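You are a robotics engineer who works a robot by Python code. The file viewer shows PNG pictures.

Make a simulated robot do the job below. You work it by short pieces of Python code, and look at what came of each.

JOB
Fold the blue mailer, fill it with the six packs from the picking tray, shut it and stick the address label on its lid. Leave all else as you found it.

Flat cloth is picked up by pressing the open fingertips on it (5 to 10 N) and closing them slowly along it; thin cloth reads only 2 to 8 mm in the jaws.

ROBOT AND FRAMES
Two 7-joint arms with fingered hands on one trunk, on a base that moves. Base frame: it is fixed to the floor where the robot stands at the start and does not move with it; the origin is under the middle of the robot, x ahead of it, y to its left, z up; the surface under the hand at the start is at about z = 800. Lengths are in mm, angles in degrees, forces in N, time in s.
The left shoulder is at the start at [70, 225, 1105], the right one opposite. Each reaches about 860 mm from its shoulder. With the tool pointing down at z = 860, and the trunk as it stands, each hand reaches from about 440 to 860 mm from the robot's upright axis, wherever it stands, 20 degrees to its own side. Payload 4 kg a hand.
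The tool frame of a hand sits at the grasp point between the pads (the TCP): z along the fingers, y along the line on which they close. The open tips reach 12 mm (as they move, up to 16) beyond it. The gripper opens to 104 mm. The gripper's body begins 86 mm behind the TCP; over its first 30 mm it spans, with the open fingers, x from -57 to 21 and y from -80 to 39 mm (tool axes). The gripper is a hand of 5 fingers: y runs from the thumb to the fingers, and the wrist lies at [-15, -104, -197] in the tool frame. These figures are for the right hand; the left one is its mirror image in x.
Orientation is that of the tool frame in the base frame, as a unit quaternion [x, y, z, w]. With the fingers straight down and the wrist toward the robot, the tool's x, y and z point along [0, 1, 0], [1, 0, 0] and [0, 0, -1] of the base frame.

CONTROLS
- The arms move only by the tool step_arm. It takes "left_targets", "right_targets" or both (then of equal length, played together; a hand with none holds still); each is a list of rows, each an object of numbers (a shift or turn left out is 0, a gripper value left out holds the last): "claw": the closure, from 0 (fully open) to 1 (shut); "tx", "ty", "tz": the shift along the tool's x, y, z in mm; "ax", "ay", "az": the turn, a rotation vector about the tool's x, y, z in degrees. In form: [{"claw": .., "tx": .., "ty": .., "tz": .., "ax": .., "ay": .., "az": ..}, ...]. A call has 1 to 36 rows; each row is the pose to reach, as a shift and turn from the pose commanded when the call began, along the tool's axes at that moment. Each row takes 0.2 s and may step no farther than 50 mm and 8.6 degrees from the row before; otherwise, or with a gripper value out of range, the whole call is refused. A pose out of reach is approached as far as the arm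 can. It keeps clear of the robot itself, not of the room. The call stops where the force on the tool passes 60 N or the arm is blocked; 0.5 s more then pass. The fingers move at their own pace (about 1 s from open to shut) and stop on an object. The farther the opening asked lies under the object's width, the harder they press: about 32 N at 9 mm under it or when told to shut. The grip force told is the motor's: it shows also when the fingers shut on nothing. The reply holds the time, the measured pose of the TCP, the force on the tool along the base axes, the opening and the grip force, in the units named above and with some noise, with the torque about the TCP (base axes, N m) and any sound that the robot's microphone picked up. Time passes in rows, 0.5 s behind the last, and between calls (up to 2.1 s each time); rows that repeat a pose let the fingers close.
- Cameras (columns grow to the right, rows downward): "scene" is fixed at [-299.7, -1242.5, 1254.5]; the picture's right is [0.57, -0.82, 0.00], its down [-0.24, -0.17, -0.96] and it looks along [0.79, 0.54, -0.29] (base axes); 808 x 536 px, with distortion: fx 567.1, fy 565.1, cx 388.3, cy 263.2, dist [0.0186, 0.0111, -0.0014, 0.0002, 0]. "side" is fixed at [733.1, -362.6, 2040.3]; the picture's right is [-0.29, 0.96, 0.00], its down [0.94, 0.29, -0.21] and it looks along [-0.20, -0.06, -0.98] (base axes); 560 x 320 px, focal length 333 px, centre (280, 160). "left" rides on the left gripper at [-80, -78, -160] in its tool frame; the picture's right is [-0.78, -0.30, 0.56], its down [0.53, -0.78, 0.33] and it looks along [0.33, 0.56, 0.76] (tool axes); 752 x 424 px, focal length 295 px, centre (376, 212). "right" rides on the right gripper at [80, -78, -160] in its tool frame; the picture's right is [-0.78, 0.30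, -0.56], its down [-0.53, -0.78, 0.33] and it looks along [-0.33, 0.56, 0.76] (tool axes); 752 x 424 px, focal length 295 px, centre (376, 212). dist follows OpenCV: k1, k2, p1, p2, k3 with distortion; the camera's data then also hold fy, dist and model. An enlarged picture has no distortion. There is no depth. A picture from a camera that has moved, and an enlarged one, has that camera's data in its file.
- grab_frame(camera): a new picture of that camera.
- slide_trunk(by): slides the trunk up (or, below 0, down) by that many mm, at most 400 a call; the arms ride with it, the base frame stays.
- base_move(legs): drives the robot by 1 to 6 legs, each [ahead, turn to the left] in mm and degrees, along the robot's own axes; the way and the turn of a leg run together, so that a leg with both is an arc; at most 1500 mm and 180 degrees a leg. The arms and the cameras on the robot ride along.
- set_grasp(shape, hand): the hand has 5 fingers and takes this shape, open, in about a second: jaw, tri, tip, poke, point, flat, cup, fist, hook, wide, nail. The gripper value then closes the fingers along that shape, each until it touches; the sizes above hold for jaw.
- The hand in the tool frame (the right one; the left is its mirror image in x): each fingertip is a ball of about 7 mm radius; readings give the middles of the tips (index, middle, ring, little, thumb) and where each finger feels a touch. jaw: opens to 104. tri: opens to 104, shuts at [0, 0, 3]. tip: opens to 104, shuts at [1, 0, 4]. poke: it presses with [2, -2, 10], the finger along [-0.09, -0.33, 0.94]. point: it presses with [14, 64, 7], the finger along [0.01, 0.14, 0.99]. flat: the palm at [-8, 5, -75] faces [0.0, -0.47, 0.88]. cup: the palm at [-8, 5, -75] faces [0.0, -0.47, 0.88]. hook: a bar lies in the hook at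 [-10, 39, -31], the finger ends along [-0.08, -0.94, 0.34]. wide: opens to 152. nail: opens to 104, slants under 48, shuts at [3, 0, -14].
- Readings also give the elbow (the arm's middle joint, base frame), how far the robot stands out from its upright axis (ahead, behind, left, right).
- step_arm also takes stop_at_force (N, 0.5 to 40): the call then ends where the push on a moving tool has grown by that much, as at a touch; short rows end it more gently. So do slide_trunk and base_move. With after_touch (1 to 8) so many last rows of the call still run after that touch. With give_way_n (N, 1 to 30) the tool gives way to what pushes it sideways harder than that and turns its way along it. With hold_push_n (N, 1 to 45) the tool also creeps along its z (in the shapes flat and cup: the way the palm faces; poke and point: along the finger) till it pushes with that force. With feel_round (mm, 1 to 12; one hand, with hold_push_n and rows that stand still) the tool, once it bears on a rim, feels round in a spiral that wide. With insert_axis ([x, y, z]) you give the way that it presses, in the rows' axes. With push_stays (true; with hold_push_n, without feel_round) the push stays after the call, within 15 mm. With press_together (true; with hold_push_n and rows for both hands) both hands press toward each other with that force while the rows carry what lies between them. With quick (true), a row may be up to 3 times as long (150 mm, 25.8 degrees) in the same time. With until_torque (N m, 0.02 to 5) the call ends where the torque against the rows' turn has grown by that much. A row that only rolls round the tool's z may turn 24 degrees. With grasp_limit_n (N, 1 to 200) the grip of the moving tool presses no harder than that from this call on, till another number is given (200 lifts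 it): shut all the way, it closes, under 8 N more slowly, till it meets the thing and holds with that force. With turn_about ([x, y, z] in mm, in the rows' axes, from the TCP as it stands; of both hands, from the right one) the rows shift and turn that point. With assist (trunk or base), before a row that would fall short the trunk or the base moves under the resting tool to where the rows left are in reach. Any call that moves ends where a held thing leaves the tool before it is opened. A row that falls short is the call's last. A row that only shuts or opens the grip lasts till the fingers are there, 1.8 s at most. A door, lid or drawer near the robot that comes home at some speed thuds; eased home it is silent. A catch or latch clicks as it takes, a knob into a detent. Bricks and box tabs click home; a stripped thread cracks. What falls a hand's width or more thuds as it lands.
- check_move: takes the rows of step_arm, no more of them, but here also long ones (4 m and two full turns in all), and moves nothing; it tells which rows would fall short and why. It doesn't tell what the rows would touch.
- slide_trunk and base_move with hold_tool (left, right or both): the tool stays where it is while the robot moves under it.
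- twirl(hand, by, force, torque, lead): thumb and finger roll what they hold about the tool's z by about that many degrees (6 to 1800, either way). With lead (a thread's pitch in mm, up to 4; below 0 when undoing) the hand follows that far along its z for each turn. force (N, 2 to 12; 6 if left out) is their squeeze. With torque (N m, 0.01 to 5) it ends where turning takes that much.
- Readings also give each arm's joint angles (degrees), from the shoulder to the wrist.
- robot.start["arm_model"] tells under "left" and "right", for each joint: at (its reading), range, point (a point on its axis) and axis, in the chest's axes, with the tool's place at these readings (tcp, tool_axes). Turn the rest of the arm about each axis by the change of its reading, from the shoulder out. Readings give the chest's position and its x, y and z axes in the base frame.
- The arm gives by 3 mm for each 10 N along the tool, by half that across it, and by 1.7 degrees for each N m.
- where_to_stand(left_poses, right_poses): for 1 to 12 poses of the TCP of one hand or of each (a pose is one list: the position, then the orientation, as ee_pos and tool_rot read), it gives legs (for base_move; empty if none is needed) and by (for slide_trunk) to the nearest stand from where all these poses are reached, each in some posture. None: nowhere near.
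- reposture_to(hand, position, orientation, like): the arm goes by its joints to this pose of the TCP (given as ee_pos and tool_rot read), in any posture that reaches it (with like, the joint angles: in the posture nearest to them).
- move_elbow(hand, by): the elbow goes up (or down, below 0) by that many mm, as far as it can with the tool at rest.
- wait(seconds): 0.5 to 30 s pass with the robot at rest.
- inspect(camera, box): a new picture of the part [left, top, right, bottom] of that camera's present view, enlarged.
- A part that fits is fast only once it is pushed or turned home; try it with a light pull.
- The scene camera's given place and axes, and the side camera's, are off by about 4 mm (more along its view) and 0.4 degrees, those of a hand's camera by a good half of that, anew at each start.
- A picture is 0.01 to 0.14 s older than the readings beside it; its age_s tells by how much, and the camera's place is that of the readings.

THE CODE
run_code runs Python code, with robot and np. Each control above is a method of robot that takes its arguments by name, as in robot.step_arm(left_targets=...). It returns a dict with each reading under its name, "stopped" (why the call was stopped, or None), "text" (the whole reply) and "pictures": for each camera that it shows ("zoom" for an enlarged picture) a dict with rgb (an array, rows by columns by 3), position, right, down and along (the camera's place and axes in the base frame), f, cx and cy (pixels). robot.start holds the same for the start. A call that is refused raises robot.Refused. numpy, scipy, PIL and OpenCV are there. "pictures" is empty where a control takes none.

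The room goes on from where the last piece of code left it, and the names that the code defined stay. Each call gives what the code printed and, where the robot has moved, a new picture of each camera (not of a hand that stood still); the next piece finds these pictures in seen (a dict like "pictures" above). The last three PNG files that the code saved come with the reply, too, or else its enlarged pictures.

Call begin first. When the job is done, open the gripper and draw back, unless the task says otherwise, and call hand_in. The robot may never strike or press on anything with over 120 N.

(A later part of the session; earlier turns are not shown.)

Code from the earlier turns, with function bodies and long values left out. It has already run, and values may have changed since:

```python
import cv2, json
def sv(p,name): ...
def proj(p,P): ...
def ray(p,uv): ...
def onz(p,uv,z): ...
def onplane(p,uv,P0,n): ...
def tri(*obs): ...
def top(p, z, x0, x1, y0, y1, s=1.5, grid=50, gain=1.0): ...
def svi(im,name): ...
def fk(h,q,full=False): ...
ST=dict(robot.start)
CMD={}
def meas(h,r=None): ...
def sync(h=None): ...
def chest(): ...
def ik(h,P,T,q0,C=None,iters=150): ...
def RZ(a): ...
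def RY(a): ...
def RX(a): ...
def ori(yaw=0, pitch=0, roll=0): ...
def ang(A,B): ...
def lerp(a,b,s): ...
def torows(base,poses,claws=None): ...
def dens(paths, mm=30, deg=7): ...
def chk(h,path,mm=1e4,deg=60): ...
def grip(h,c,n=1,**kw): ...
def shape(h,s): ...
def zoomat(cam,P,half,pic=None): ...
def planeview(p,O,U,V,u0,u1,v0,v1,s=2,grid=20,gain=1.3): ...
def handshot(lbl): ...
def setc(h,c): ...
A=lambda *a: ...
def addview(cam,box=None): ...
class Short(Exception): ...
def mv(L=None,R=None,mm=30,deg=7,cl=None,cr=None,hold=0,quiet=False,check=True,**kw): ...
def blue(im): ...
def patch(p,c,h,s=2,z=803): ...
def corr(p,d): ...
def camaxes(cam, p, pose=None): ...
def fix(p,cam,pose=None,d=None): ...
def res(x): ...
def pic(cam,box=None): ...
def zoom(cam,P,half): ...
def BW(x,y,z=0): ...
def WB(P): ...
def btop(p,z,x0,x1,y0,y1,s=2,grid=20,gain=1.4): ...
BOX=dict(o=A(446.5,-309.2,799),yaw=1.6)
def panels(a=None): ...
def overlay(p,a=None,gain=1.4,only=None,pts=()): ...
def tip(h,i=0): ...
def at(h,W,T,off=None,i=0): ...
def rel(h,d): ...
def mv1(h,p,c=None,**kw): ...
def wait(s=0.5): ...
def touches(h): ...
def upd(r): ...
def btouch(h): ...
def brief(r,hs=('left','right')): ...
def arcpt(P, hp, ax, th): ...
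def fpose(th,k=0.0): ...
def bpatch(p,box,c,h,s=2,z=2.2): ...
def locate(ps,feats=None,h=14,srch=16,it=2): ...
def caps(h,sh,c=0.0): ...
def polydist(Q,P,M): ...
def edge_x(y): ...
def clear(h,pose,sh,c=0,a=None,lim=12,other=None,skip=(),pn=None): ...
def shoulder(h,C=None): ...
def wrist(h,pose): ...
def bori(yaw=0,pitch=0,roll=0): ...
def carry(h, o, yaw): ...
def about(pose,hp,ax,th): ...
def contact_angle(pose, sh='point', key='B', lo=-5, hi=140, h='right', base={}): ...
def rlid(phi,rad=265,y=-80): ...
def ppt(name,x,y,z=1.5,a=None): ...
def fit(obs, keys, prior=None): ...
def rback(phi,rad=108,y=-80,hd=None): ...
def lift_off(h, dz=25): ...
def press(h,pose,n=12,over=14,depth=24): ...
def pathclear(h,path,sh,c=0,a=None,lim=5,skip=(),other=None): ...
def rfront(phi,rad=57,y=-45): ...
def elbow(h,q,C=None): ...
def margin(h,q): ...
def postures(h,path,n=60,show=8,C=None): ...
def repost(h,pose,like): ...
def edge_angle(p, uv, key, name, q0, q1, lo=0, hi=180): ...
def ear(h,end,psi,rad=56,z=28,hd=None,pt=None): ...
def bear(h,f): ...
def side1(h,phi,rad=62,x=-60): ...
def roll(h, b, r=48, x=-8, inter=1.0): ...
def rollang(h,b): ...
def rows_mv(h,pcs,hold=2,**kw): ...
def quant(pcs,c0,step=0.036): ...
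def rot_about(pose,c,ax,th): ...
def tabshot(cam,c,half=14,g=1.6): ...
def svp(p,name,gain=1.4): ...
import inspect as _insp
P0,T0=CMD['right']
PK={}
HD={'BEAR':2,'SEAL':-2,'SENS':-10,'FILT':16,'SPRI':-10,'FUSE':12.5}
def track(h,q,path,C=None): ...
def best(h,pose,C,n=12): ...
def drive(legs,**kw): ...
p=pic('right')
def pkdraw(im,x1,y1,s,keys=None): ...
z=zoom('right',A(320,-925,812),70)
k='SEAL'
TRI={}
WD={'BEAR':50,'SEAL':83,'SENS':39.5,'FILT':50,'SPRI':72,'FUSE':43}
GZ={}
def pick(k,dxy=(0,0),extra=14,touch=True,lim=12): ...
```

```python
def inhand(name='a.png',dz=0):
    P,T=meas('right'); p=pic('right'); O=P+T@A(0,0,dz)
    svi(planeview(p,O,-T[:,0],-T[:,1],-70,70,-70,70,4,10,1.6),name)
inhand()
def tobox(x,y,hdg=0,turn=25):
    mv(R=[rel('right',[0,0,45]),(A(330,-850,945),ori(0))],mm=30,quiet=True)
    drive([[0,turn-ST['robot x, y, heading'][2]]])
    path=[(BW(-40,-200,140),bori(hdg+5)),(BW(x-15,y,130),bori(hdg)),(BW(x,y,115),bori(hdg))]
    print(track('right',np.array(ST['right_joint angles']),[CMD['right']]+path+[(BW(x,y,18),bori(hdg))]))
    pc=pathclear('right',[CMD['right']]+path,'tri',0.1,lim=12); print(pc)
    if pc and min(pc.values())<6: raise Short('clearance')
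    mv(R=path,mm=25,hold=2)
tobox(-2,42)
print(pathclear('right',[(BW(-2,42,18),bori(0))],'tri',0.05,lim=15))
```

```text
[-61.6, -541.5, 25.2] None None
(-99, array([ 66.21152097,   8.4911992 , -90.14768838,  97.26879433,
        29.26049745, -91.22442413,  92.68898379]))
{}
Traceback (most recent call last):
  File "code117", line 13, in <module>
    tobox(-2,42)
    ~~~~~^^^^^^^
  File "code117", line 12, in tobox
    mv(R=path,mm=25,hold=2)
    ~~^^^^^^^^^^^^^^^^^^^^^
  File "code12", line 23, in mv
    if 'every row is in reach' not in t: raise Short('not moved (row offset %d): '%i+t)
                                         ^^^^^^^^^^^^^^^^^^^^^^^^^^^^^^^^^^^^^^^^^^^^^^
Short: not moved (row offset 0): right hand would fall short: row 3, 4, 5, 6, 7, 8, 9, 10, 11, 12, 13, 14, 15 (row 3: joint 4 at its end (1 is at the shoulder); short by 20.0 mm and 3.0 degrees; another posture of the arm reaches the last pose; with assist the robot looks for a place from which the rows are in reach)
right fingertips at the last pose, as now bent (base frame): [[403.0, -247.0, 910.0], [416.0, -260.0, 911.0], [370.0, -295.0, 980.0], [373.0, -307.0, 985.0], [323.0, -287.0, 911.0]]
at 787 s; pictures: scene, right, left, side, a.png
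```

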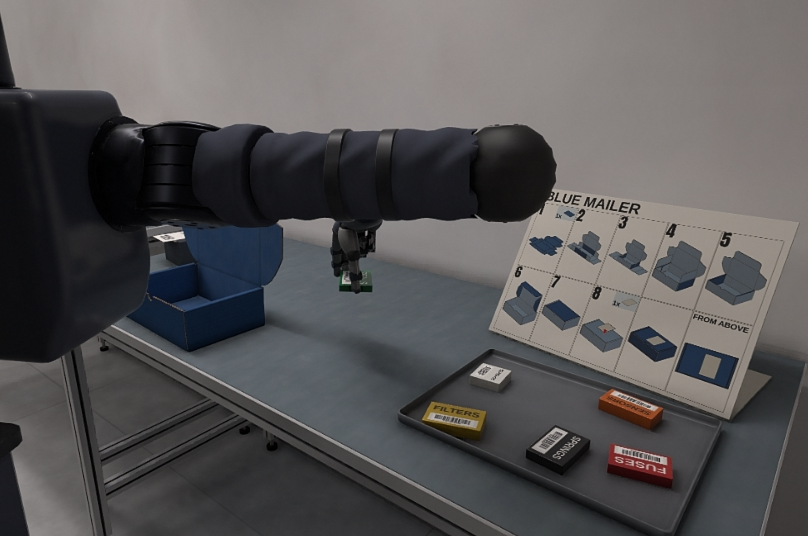

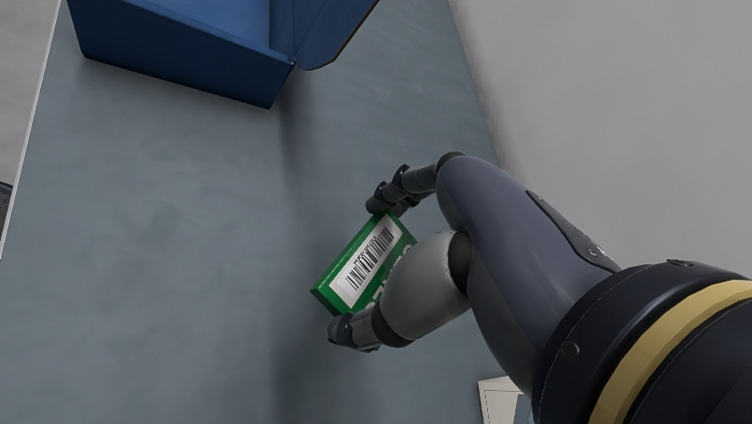

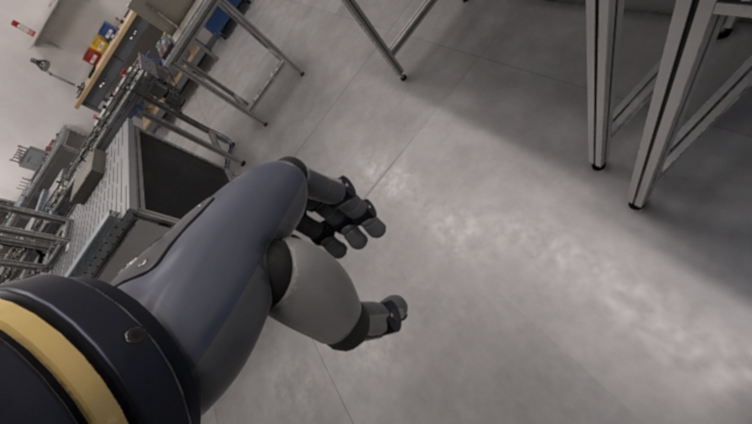

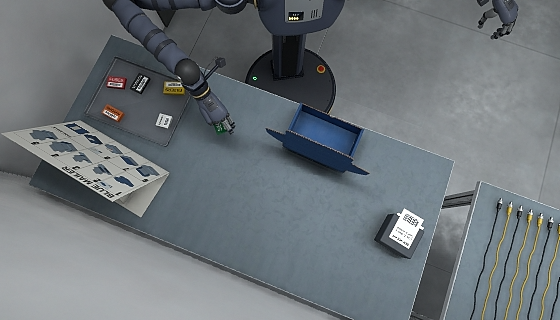

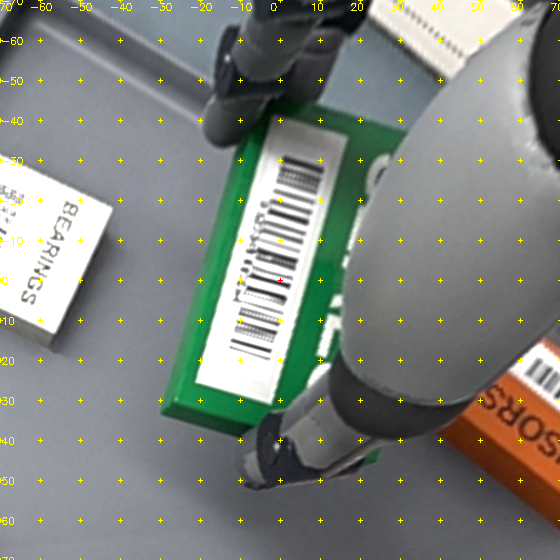

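```python
q=np.array(ST['right_joint angles']); c0,A0=chest(); print(q,c0)
for turn in (5,10,14,18):
  for dz in (0,80):
    C=(A(-61.6,-541.5,c0[2]+dz),RZ(turn)); Rm=RZ(turn-25.2); b=A(-61.6,-541.5,0)
    st=(b+Rm@(CMD['right'][0]-b),Rm@CMD['right'][1])
    out=[]
    for hdg in (0,14):
        path=[st,(BW(-15,-200,140),bori(hdg)),(BW(-10,42,130),bori(hdg)),(BW(-2,42,18),bori(hdg))]
        out.append(round(track('right',q,path,C)[0]))
    print(turn,dz,out)
print(pathclear('right',[(BW(-15,-300,140),bori(0)),(BW(-10,42,130),bori(14)),(BW(-2,42,115),bori(14)),(BW(-2,42,18),bori(14))],'tri',0.1,lim=20))
```

```text
[ 68.   97.8 -74.1 135.3  80.4 -47.3  12.9] [ -62.5 -541.3 1160.1]
5 0 [-99, -99]
5 80 [2, 3]
10 0 [-99, -99]
10 80 [1, 2]
14 0 [-99, -99]
14 80 [0, 1]
18 0 [-99, -99]
18 80 [-99, 0]
{'thumb/base': 5, 'index/base': 4, 'middle/base': 4, 'thumb/table': 9, 'index/table': 7, 'middle/table': 7}
at 787 s; pictures: none, as the robot has not moved
```

```python
for turn,dz,bx in ((14,0,-61.6),(14,100,-61.6),(25,0,-140),(15,0,-120)):
    C=(A(bx,-541.5,c0[2]+dz),RZ(turn))
    print(turn,dz,bx)
    for p in [(BW(-15,-300,140),bori(14)),(BW(-15,-200,140),bori(14)),(BW(-15,-100,140),bori(14)),(BW(-10,42,130),bori(14)),(BW(-2,42,18),bori(14))]:
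        m,qq=best('right',p,C,8); print('  ',round(m),None if qq is None else qq.round(),round(np.linalg.norm(wrist('right',p)-shoulder('right',C))))
```

```text
14 0 -61.6
   -99 None 180
   1 [ 78.  39. -84. 143.  46. -90.  79.] 244
   18 [ 87.  21. -92. 126.  49. -86.  86.] 326
   22 [ 86.  -1. -92.  96.  50. -80.  80.] 458
   22 [ 66.  -1. -91.  90.  31. -77.  74.] 482
14 100 -61.6
   -99 None 217
   7 [ 64.  40. -94. 137.  25. -83.  79.] 272
   22 [ 67.  21. -93. 122.  30. -85.  80.] 348
   22 [ 68.  -1. -91.  92.  32. -79.  75.] 476
   21 [ 53.  -2. -91.  79.  19. -68.  70.] 521
25 0 -140
   -99 None 214
   5 [ 76.  59. -80. 139.  49. -81.  71.] 262
   19 [ 88.  40. -92. 125.  50. -79.  79.] 333
   39 [ 89.  16. -95.  96.  53. -74.  77.] 457
   38 [ 69.  15. -88.  90.  35. -72.  72.] 482
15 0 -120
   -99 None 231
   10 [ 72.  43. -76. 134.  47. -86.  67.] 286
   25 [ 79.  25. -83. 119.  47. -85.  72.] 360
   25 [ 87.   2. -92.  89.  52. -74.  72.] 485
   25 [ 68.   2. -89.  83.  35. -71.  67.] 508
at 787 s; pictures: none, as the robot has not moved
```

```python
drive([[-100,0]])
hdg=14
path=[(A(390,-680,945),ori(15)),(BW(-15,-200,140),bori(hdg)),(BW(-15,40,135),bori(hdg)),(BW(-2,48,115),bori(hdg))]
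print(track('right',np.array(ST['right_joint angles']),[CMD['right']]+path+[(BW(-2,48,18),bori(hdg))]))
pc=pathclear('right',[CMD['right']]+path,'tri',0.15,lim=20); print(pc)
mv(R=path,mm=22,hold=2)
p=pic('right'); svi(overlay(p,gain=1.8),'a.png')
```

```text
[-149.6, -585.3, 25.3] None None
(8.661349327617813, array([ 68.058575  ,   7.3310831 , -84.92173896,  76.98929707,
        34.82716673, -69.6871183 ,  66.24945957]))
{}
R [ -2.1  49.3 116.1] F [-0.14, -0.02, -0.71] T [0.01, 0.01, -0.01] w 82.6 g 12.6 touch [[28.1, 82.3, 111.1], [37.1, 76.0, 112.6], None, None, [-29.6, 22.0, 111.9]]
at 794 s; pictures: scene, right, left, side, a.png
```

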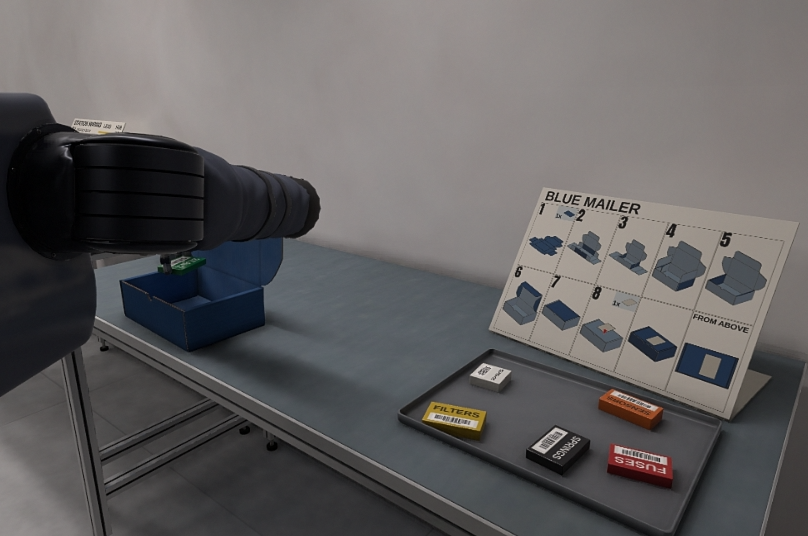

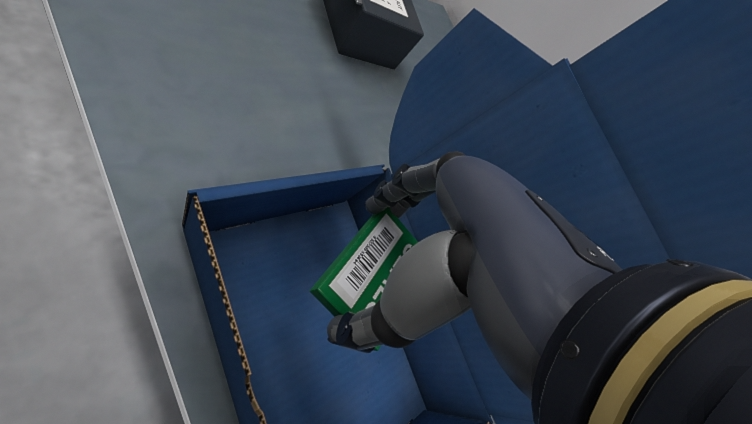

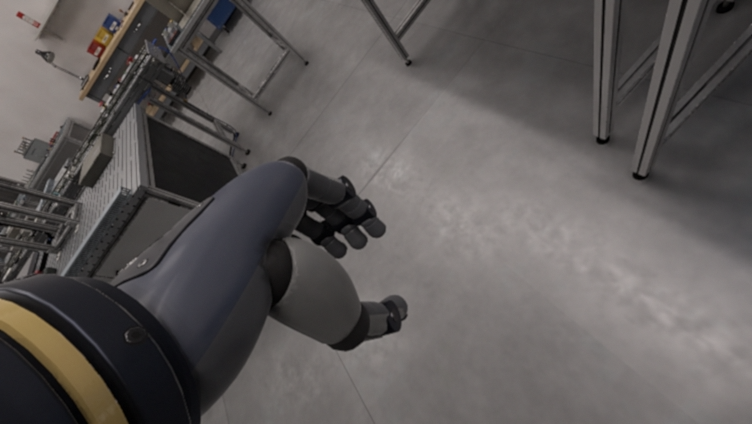

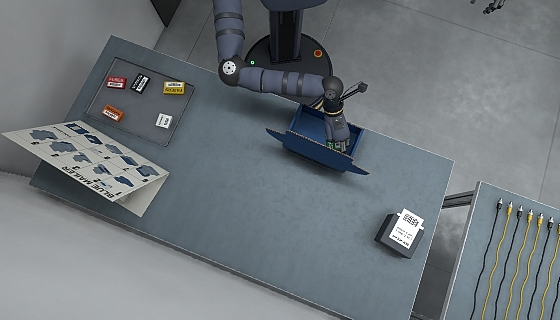

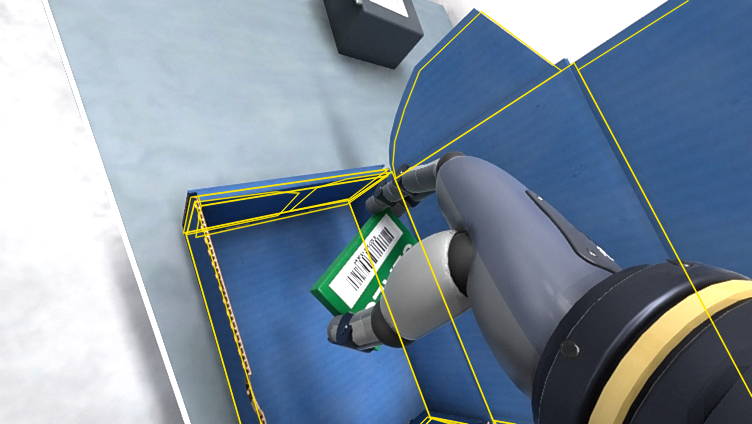

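```python
Tbad=T0.copy(); T0=np.array([[0,1,0],[1,0,0],[0,0,-1]],float)
print(Tbad.round(3), np.degrees(np.arctan2(Tbad[1,1],Tbad[0,1])))
for nm in ('A','AM','CMD','ST','BOX','ANG','PT','RZ','RY','RX','EX','EY'): print(nm,type(globals()[nm]))
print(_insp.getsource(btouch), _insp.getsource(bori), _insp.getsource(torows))
hb=np.degrees(np.arctan2(Tbad[1,1],Tbad[0,1]))
Tp=RZ(BOX['yaw']+14-hb)@Tbad
print(track('right',np.array(ST['right_joint angles']),[CMD['right'],(BW(-2,48,115),Tp),(BW(-2,48,18),Tp)]))
mv(R=(BW(-2,48,112),Tp),deg=4,hold=2)
def boxview(z,name='a.png',s=3,cam='right',gain=2.0):
    p=pic(cam); Rm=RZ(BOX['yaw']); svi(planeview(p,BW(0,0,z),-Rm[:,1],-Rm[:,0],-140,140,-100,100,s,20,gain),name)
boxview(111)
```

```text
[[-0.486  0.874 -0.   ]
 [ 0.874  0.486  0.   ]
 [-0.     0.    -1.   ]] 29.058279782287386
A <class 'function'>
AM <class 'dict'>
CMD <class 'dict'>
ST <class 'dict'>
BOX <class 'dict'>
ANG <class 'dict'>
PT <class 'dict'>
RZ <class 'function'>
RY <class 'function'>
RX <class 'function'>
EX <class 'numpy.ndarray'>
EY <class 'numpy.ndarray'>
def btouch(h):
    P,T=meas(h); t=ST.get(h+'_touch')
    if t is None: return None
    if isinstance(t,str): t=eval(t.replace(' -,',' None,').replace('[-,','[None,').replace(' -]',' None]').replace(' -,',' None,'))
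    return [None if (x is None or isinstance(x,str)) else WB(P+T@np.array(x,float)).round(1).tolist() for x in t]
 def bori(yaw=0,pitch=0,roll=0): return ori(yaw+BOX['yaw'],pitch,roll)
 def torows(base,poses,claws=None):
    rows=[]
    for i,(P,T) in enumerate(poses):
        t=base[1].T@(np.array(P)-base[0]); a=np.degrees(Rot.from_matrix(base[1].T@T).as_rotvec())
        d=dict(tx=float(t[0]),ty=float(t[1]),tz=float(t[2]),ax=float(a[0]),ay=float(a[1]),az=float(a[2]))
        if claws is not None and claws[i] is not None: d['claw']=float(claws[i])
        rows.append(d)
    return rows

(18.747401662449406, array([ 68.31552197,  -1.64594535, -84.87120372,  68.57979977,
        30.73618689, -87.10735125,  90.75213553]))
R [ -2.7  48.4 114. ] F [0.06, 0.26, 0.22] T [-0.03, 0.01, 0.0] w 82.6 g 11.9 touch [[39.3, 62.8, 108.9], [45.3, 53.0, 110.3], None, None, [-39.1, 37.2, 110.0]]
at 796 s; pictures: scene, right, side, a.png
```

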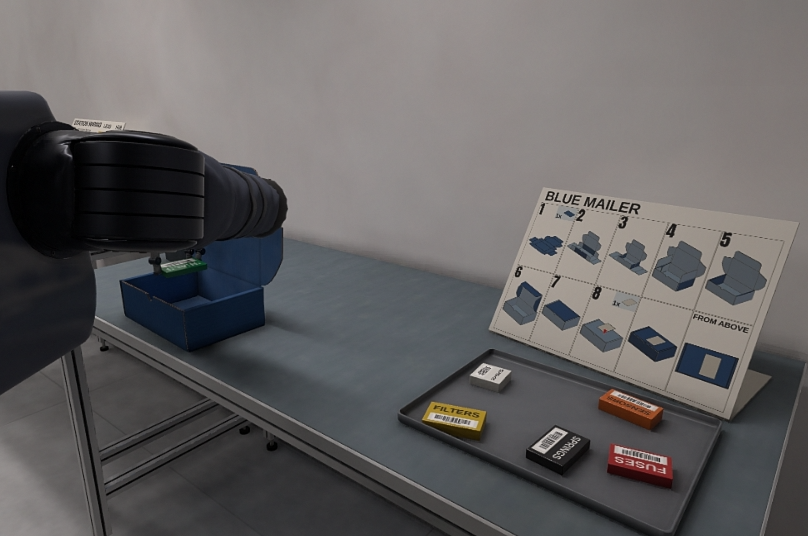

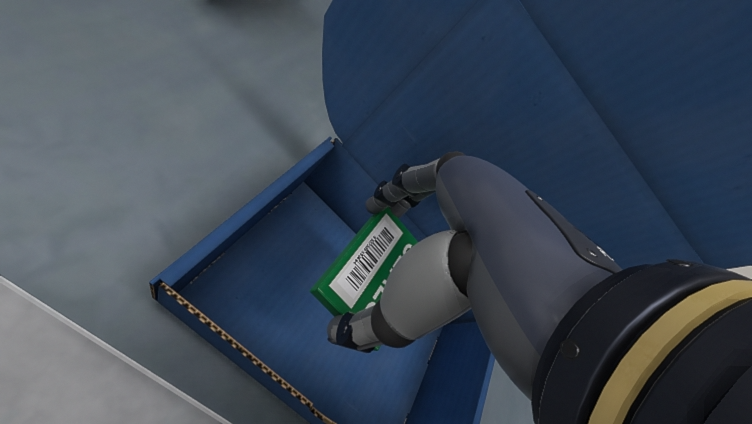

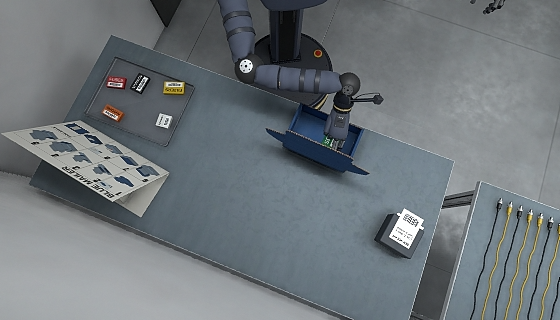

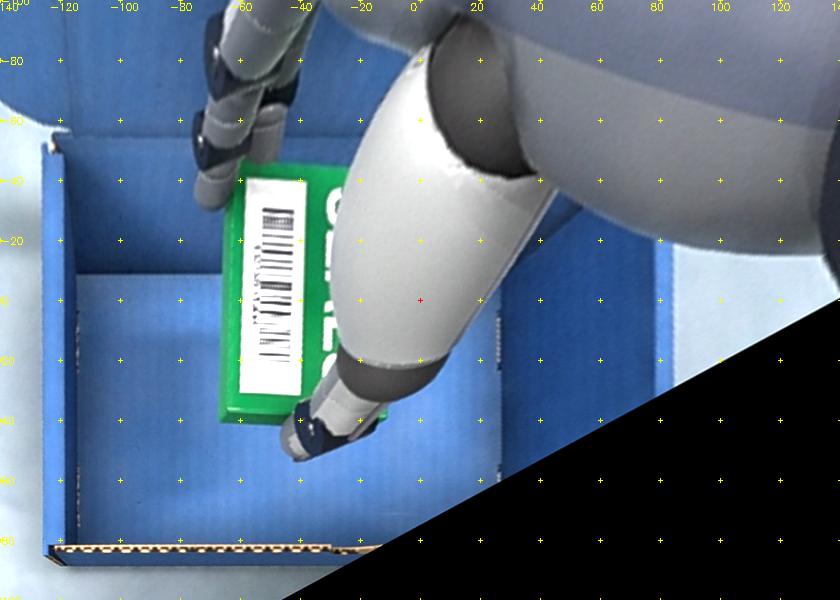

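```python
def place(k,x,y,T,zb,extra=12,zh=112):
    z0=zb+GZ[k]
    pc=pathclear('right',[(BW(x,y,zh),T),(BW(x,y,z0+1),T)],'tri',max(0,1-(WD[k]+extra)/104),lim=10,skip=('base','table')); print('clear',pc)
    mv(R=(BW(x,y,zh),T),mm=10,hold=2,quiet=True)
    r=mv(R=(BW(x,y,z0+8),T),mm=5,hold=1,stop_at_force=3,quiet=True)
    if r['stopped']: brief(r,['right']); raise Short('early touch')
    r=mv(R=(BW(x,y,z0-4),T),mm=1,stop_at_force=1.5)
    P=meas('right')[0]
    mv(R=(BW(x,y,WB(P)[2]+0.8),T),mm=2,quiet=True)
    c1=1-(WD[k]-2)/104; c2=max(0,1-(WD[k]+extra)/104)
    r=upd(robot.step_arm(right_targets=[dict(claw=float(c)) for c in list(np.linspace(c1,c2,5))+[c2]])); brief(r,['right'])
    r=mv(R=(BW(x,y,zh),T),mm=5,stop_at_force=3)
place('SEAL',-2,54,Tp,3)
boxview(15.5)
```

```text
clear {}
R [-2.  54.5 14.9] F [-0.8, -0.8, 0.4] T [-0.01, -0.03, -0.04] w 80.8 g 12.0 touch [[38.2, 67.3, 10.3], [45.6, 58.3, 10.9], None, None, [-38.9, 43.0, 11.9]]
  t 803.7 stopped: stopped in row 12 (right hand): the force on the tool changed by as much as | 
  off right [0.1 0.5 2.5] 0.5
R [-1.6 53.5 17. ] F [0.02, 0.02, -0.08] T [-0.03, 0.03, 0.0] w 96.8 g 0.0 touch None
R [  0.   52.6 112.5] F [1.0, -0.1, 0.2] T [-0.01, 0.02, 0.03] w 96.3 g 0.0 touch None
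at 811 s; pictures: scene, right, side, a.png
```

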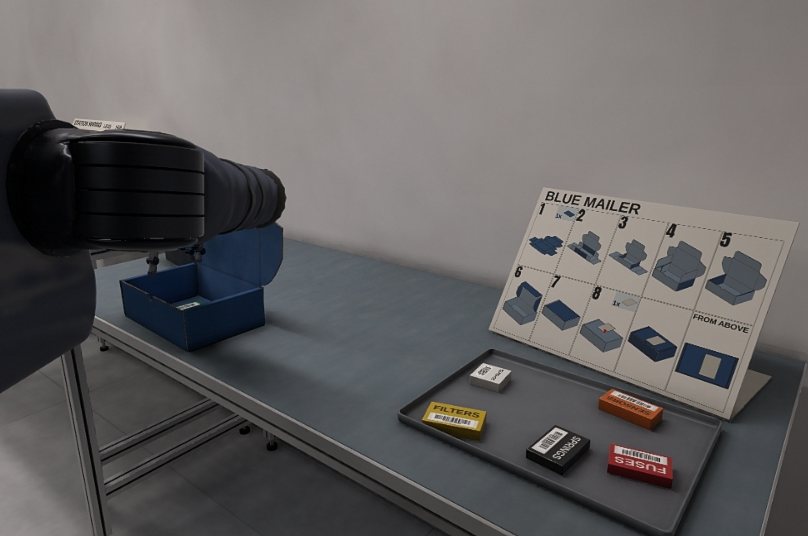

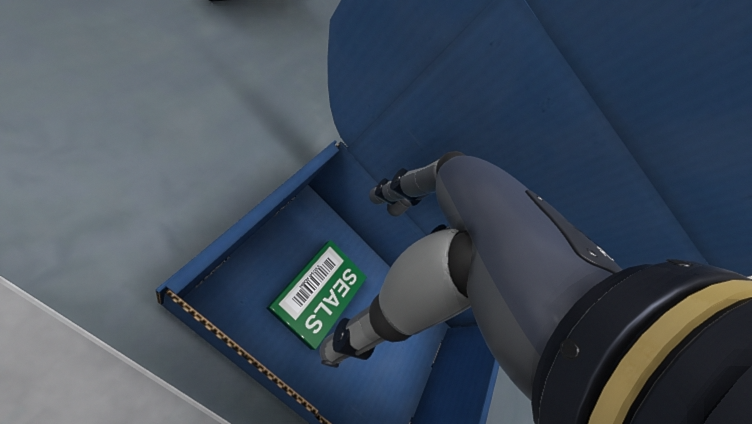

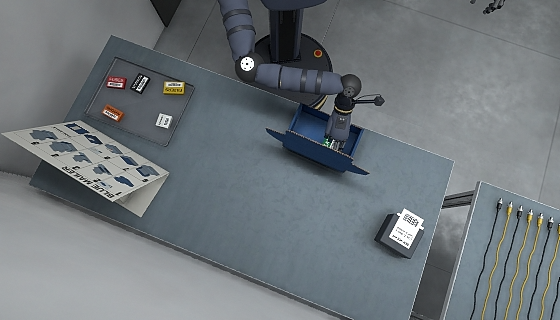

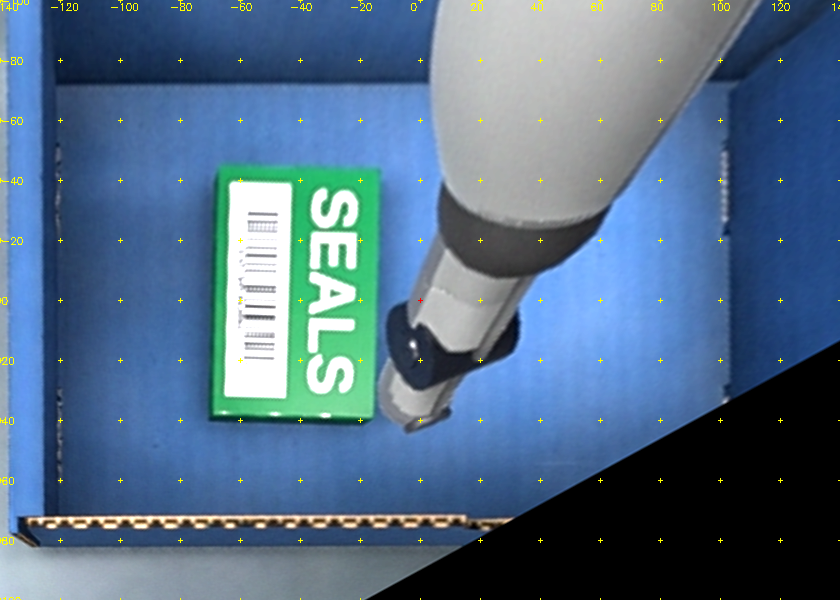

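```python
def totray(turn=0):
    T=CMD['right'][1]; x,y,z=WB(CMD['right'][0])
    path=[(BW(-15,y,138),bori(12)),(BW(-15,-200,140),bori(14)),(A(370,-680,945),ori(15))]
    mv(R=path,mm=28,quiet=True)
    drive([[0,turn-ST['robot x, y, heading'][2]]])
def tobox(x,y,hdg=0,turn=25):
    b=A(*ST['robot x, y, heading'][:2],0); Rm=RZ(ST['robot x, y, heading'][2]-turn)
    mid=(b+Rm@(A(370,-680,945)-b),Rm@ori(15))
    mv(R=[rel('right',[0,0,40]),mid],mm=25,quiet=True)
    drive([[0,turn-ST['robot x, y, heading'][2]]])
    path=[(BW(-15,-200,140),bori(14)),(BW(-12,y,135),bori(hdg)),(BW(x,y,115),bori(hdg))]
    pc=pathclear('right',[CMD['right']]+path,'tri',0.15,lim=12); print(pc)
    if pc and min(pc.values())<6: raise Short('clearance')
    mv(R=path,mm=22,hold=2)
totray(0)
k='SPRI'
mv(R=(np.r_[PK[k]['c'][:2],890],ori(HD[k])),mm=25,hold=2)
pick('SPRI'); inhand()
```

```text
[-150.5, -585.3, -0.1] None None
R [  88.5 -746.1   92.1] F [0.5, -0.09, -0.18] T [0.01, -0.02, 0.01] w 96.3 g 0.0 touch None
  off right [ 0.6 -0.2  2.7] 0.1
pre [345.8, -1063.8, 823.2] None None
floor [346.9, -1062.4, 815.9] True [-0.7, -0.5, 0.6] [None, [-14.0, 51.3, 12.0], None, None, None]
grip [345.2, -1064.1, 817.4] 70.9 11.6 [[9.6, 38.1, 4.2], [-8.9, 38.3, 3.7], None, None, [0.1, -36.8, 3.4]] [-0.7, 0.4, 0.0]
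R [  87.9 -747.    87.7] F [-0.11, -0.11, -0.38] T [0.03, -0.02, 0.0] w 69.7 g 11.8 touch [[125.5, -738.6, 84.0], [126.2, -757.9, 83.7], None, None, [50.5, -745.1, 84.9]]
at 831 s; pictures: scene, right, left, side, a.png
```

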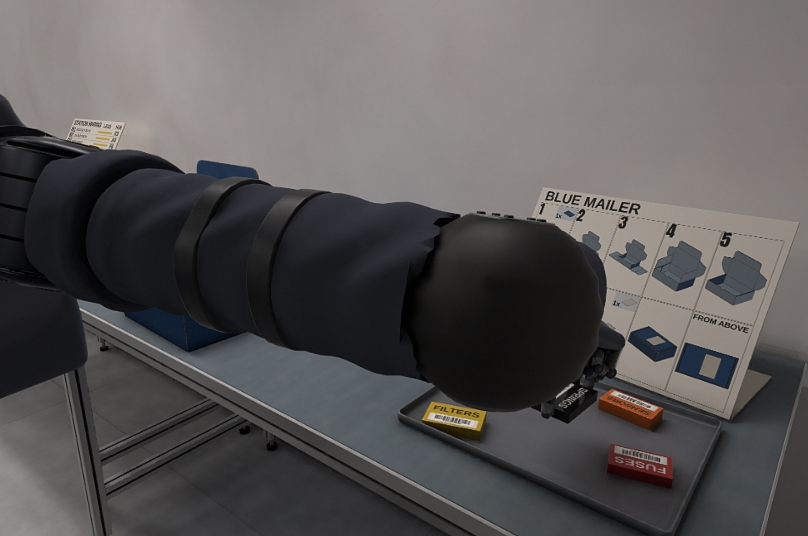

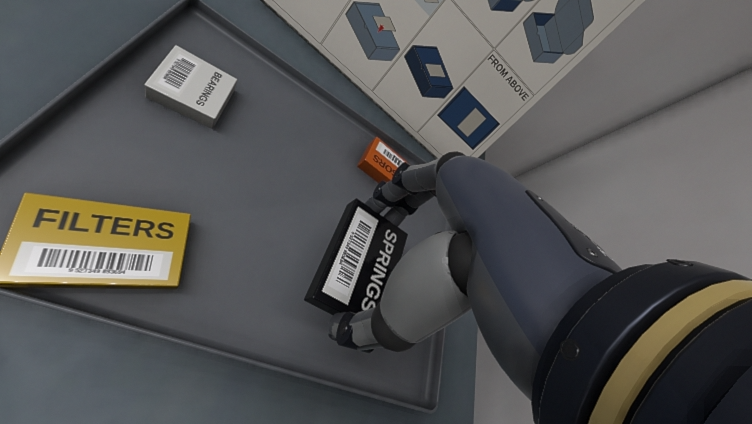

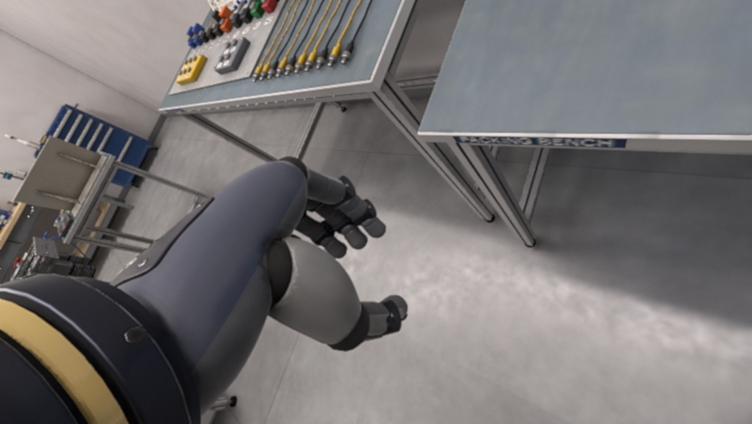

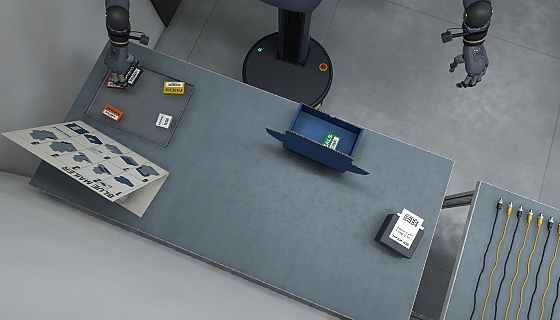

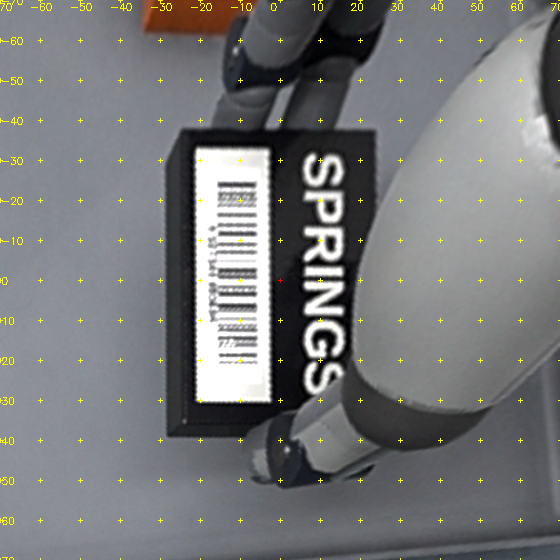

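```python
tobox(3,41.5,0,turn=28)
print(ST['right_joint angles'])
place('SPRI',3,41.5,bori(0),15.5)
boxview(28.5)
```

```text
[-151.8, -583.8, 28.7] None None
{}
R [  3.1  42.  113.9] F [0.19, 0.05, -0.23] T [-0.01, 0.02, 0.0] w 69.3 g 12.1 touch [[41.4, 50.0, 109.3], [40.7, 32.8, 110.0], None, None, [-34.0, 42.2, 110.6]]
[85.2, 1.3, -91.8, 72.7, 50.6, -98.3, 106.3]
clear {}
R [ 2.8 42.6 26.5] F [-0.1, -1.4, 0.2] T [0.01, -0.01, -0.01] w 69.4 g 12.2 touch [[40.6, 51.7, 22.2], [41.4, 33.4, 22.0], None, None, [-34.4, 43.6, 23.2]]
  t 846.9 stopped: stopped in row 12 (right hand): the force on the tool changed by as much as | 
R [ 2.4 40.3 28.8] F [-0.11, -0.06, -0.33] T [0.02, 0.02, 0.0] w 84.5 g 0.1 touch None
R [  2.1  40.9 113.4] F [0.6, 1.7, -0.1] T [0.04, -0.04, 0.03] w 84.5 g 0.1 touch None
at 853 s; pictures: scene, right, left, side, a.png
```

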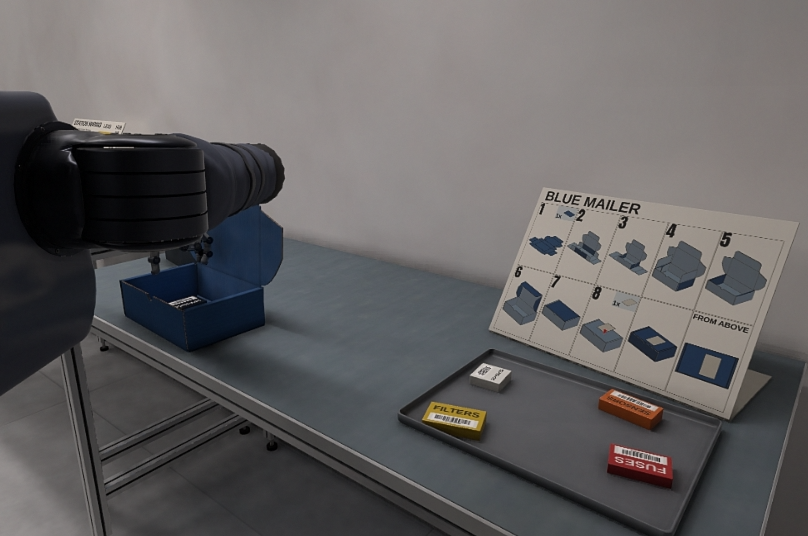

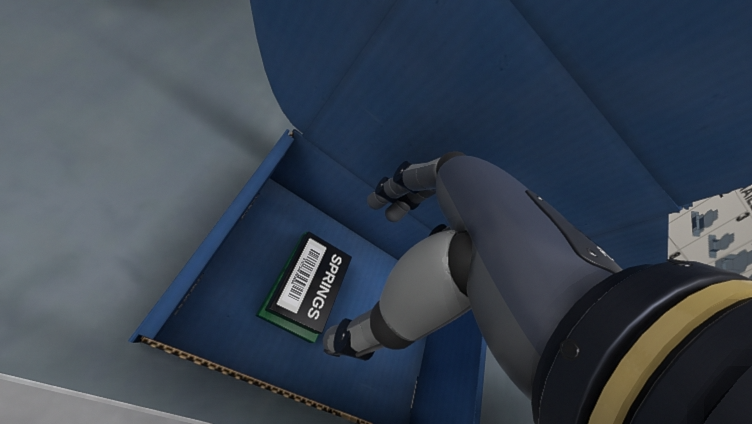

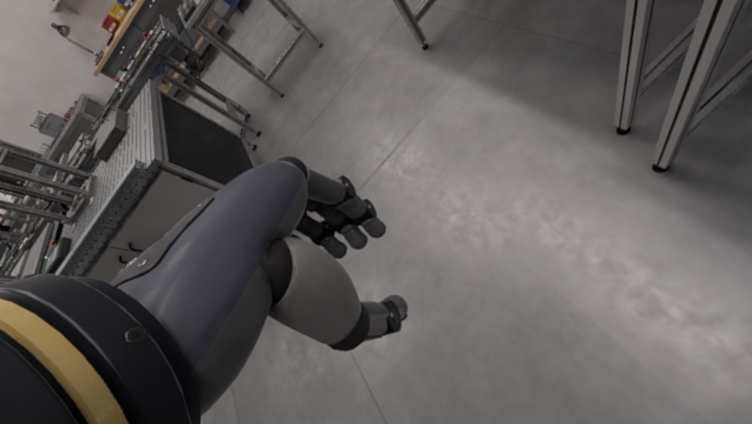

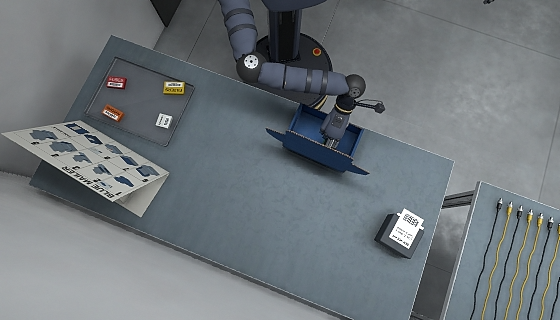

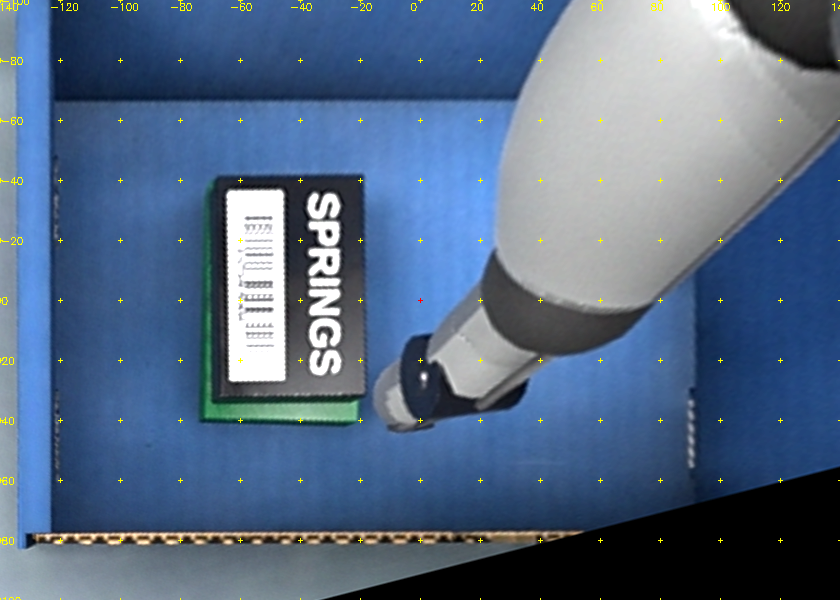

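```python
totray(0)
k='FILT'; a_=np.radians(HD[k]); d=18*A(np.sin(a_),-np.cos(a_),0)[:2]+3.2*A(np.cos(a_),np.sin(a_),0)[:2]
mv(R=(np.r_[PK[k]['c'][:2]+d,880],ori(HD[k])),mm=25,hold=2)
pick('FILT',d,extra=12,lim=15); inhand()
```

```text
[-151.4, -584.3, 0.6] None None
R [  59.8 -624.4   79.6] F [0.3, 0.09, -0.44] T [0.01, -0.01, -0.03] w 84.5 g 0.0 touch None
pre [333.9, -938.5, 820.9] None None
floor [334.4, -939.6, 817.6] True [0.5, -0.4, 1.1] [None, [-13.4, 37.6, 11.1], None, None, None]
grip [333.0, -939.7, 818.3] 45.3 15.1 [[7.9, 26.0, 3.6], [-7.6, 26.4, 2.6], None, None, [0.0, -24.1, 2.9]] [-0.4, 0.4, 0.3]
R [  56.8 -624.1   88. ] F [0.33, -0.04, -0.11] T [0.01, -0.02, -0.04] w 44.5 g 15.1 touch [[78.0, -605.9, 84.2], [84.5, -621.8, 83.9], None, None, [35.2, -633.8, 84.3]]
  off right [-2.2  1.6 -1.2] 0.1
at 873 s; pictures: scene, right, left, side, a.png
```

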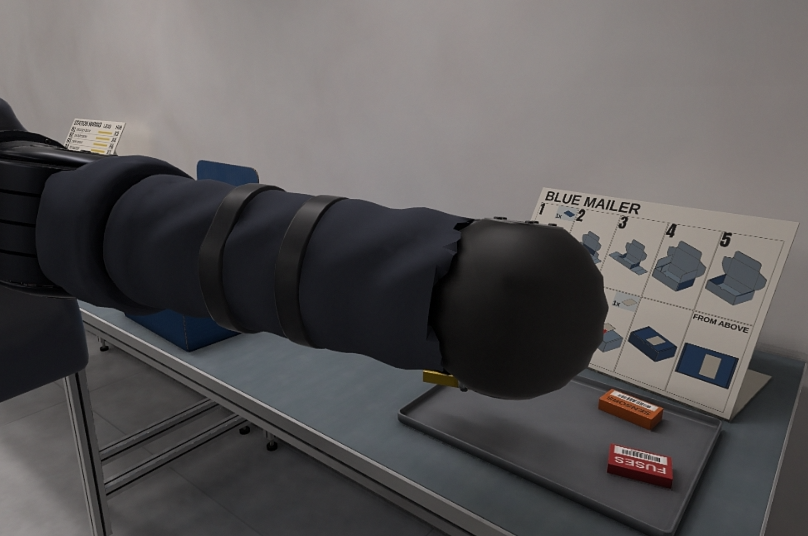

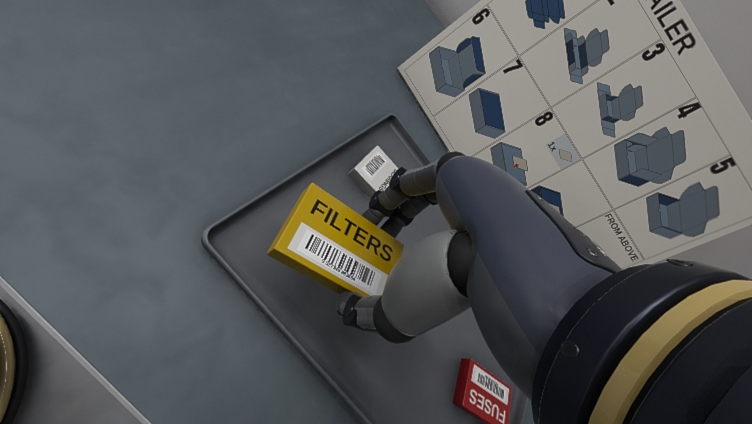

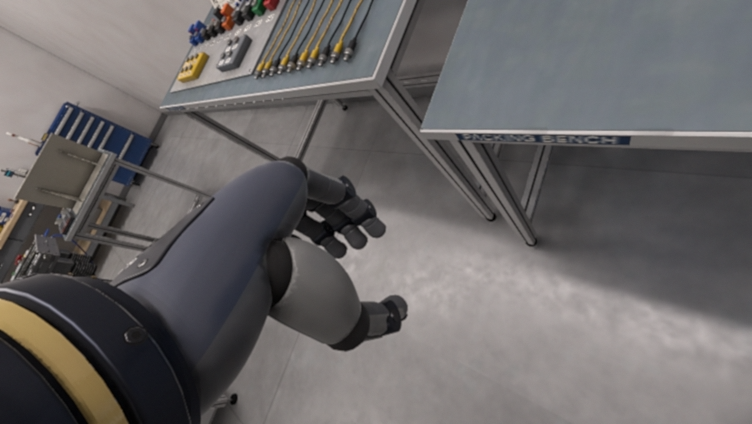

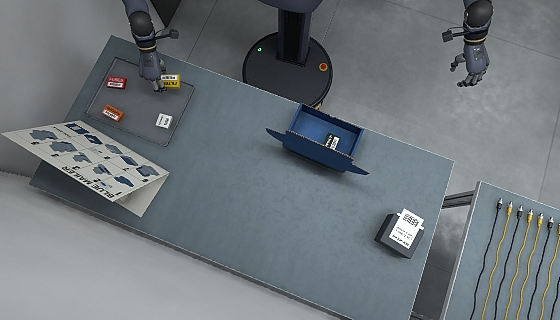

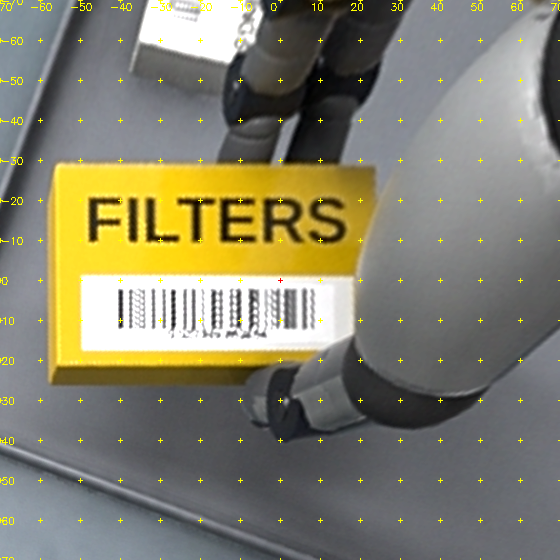

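```python
tobox(5,-55,0,turn=25)
GZ['FILT']=14.5
place('FILT',5,-55,bori(0),3)
mv(R=(BW(-10,-55,135),bori(10)),hold=2)
boxview(18)
```

```text
[-155.8, -585.2, 24.7] None None
{}
R [  5.7 -54.3 113.4] F [-0.32, 0.35, -0.26] T [-0.03, -0.02, -0.03] w 44.1 g 14.9 touch [[31.4, -45.6, 109.7], [31.6, -63.4, 109.1], None, None, [-18.0, -54.2, 110.2]]
clear {}
R [  6.3 -54.5  14.2] F [0.2, 0.4, 0.2] T [0.04, 0.02, 0.03] w 44.4 g 15.5 touch [[32.1, -45.3, 10.1], [31.9, -62.6, 11.7], None, None, [-17.9, -54.6, 11.4]]
  t 888.4 stopped: stopped in row 12 (right hand): the force on the tool changed by as much as | 
R [  4.2 -55.   15.6] F [-0.1, 0.0, -0.07] T [0.02, 0.02, -0.04] w 62.1 g 0.1 touch None
R [  5.7 -55.6 113.7] F [-1.5, -0.1, 0.0] T [-0.01, 0.0, 0.01] w 61.9 g 0.0 touch None
R [-11.  -54.  137.6] F [-0.34, 0.09, 0.41] T [-0.02, 0.02, -0.01] w 61.9 g 0.1 touch None
  off right [-0.9  1.2  2.6] 0.3
at 896 s; pictures: scene, right, left, side, a.png
```

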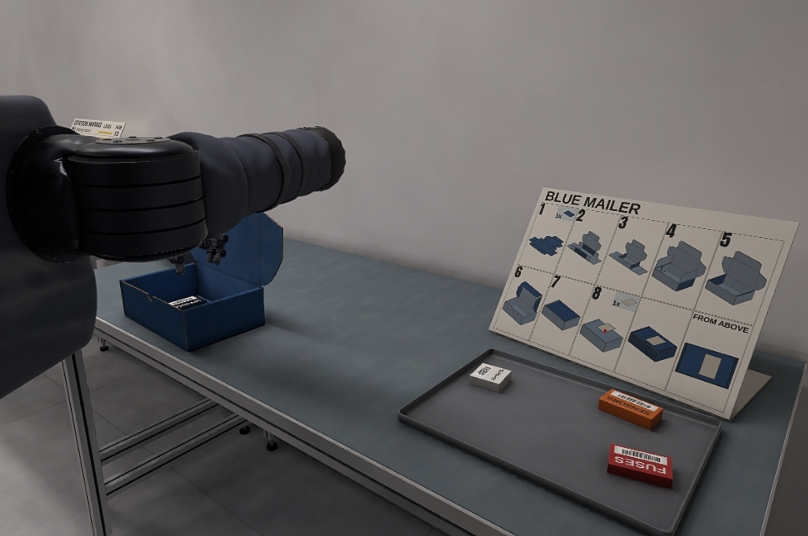

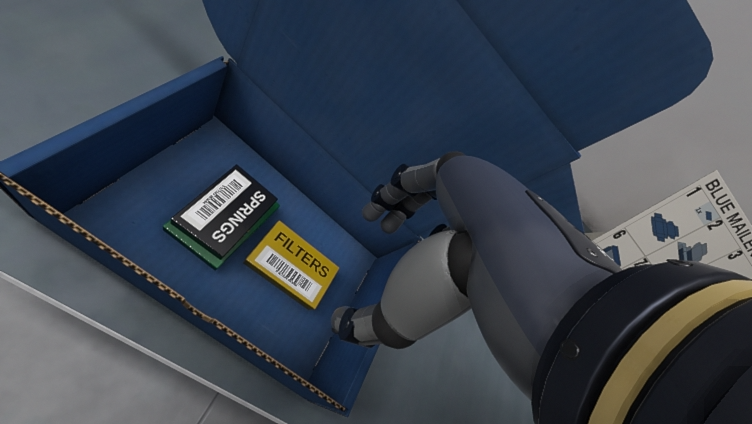

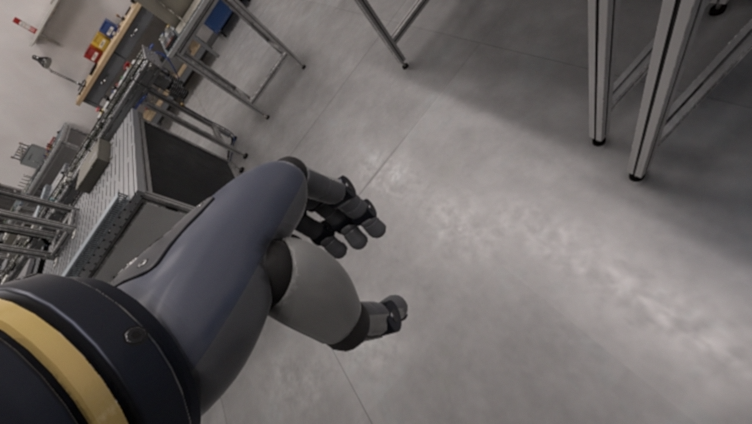

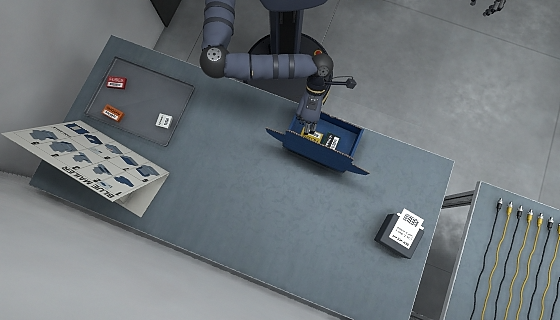

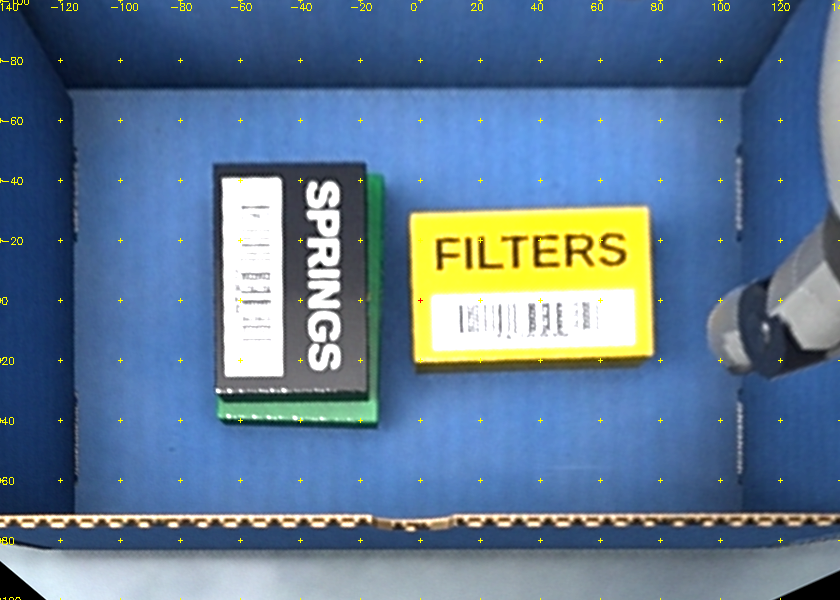

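```python
totray(0)
k='FUSE'
mv(R=(np.r_[PK[k]['c'][:2],890],ori(HD[k])),mm=25,hold=2)
pick('FUSE'); inhand()
```

```text
[-155.1, -583.1, 0.3] None None
R [ 124.5 -835.3   89.6] F [0.23, -0.08, -0.13] T [0.03, 0.0, 0.03] w 61.9 g 0.2 touch None
  off right [-0.3 -2.8  0.2] 0.3
pre [370.3, -1154.3, 822.3] None None
floor [370.8, -1153.6, 816.6] True [0.0, -0.8, 1.1] [None, None, None, None, [4.2, -40.7, 12.1]]
grip [370.1, -1154.7, 819.1] 40.1 12.0 [[7.6, 24.3, 4.4], [-8.3, 22.9, 3.9], None, None, [0.4, -20.1, 2.4]] [-1.0, 0.6, -0.7]
R [ 123.9 -832.5   87.4] F [-0.15, -0.21, -0.38] T [0.02, -0.01, 0.02] w 40.1 g 12.3 touch [[143.5, -817.5, 83.7], [149.1, -833.1, 84.3], None, None, [104.6, -839.4, 84.8]]
at 917 s; pictures: scene, right, left, side, a.png
```

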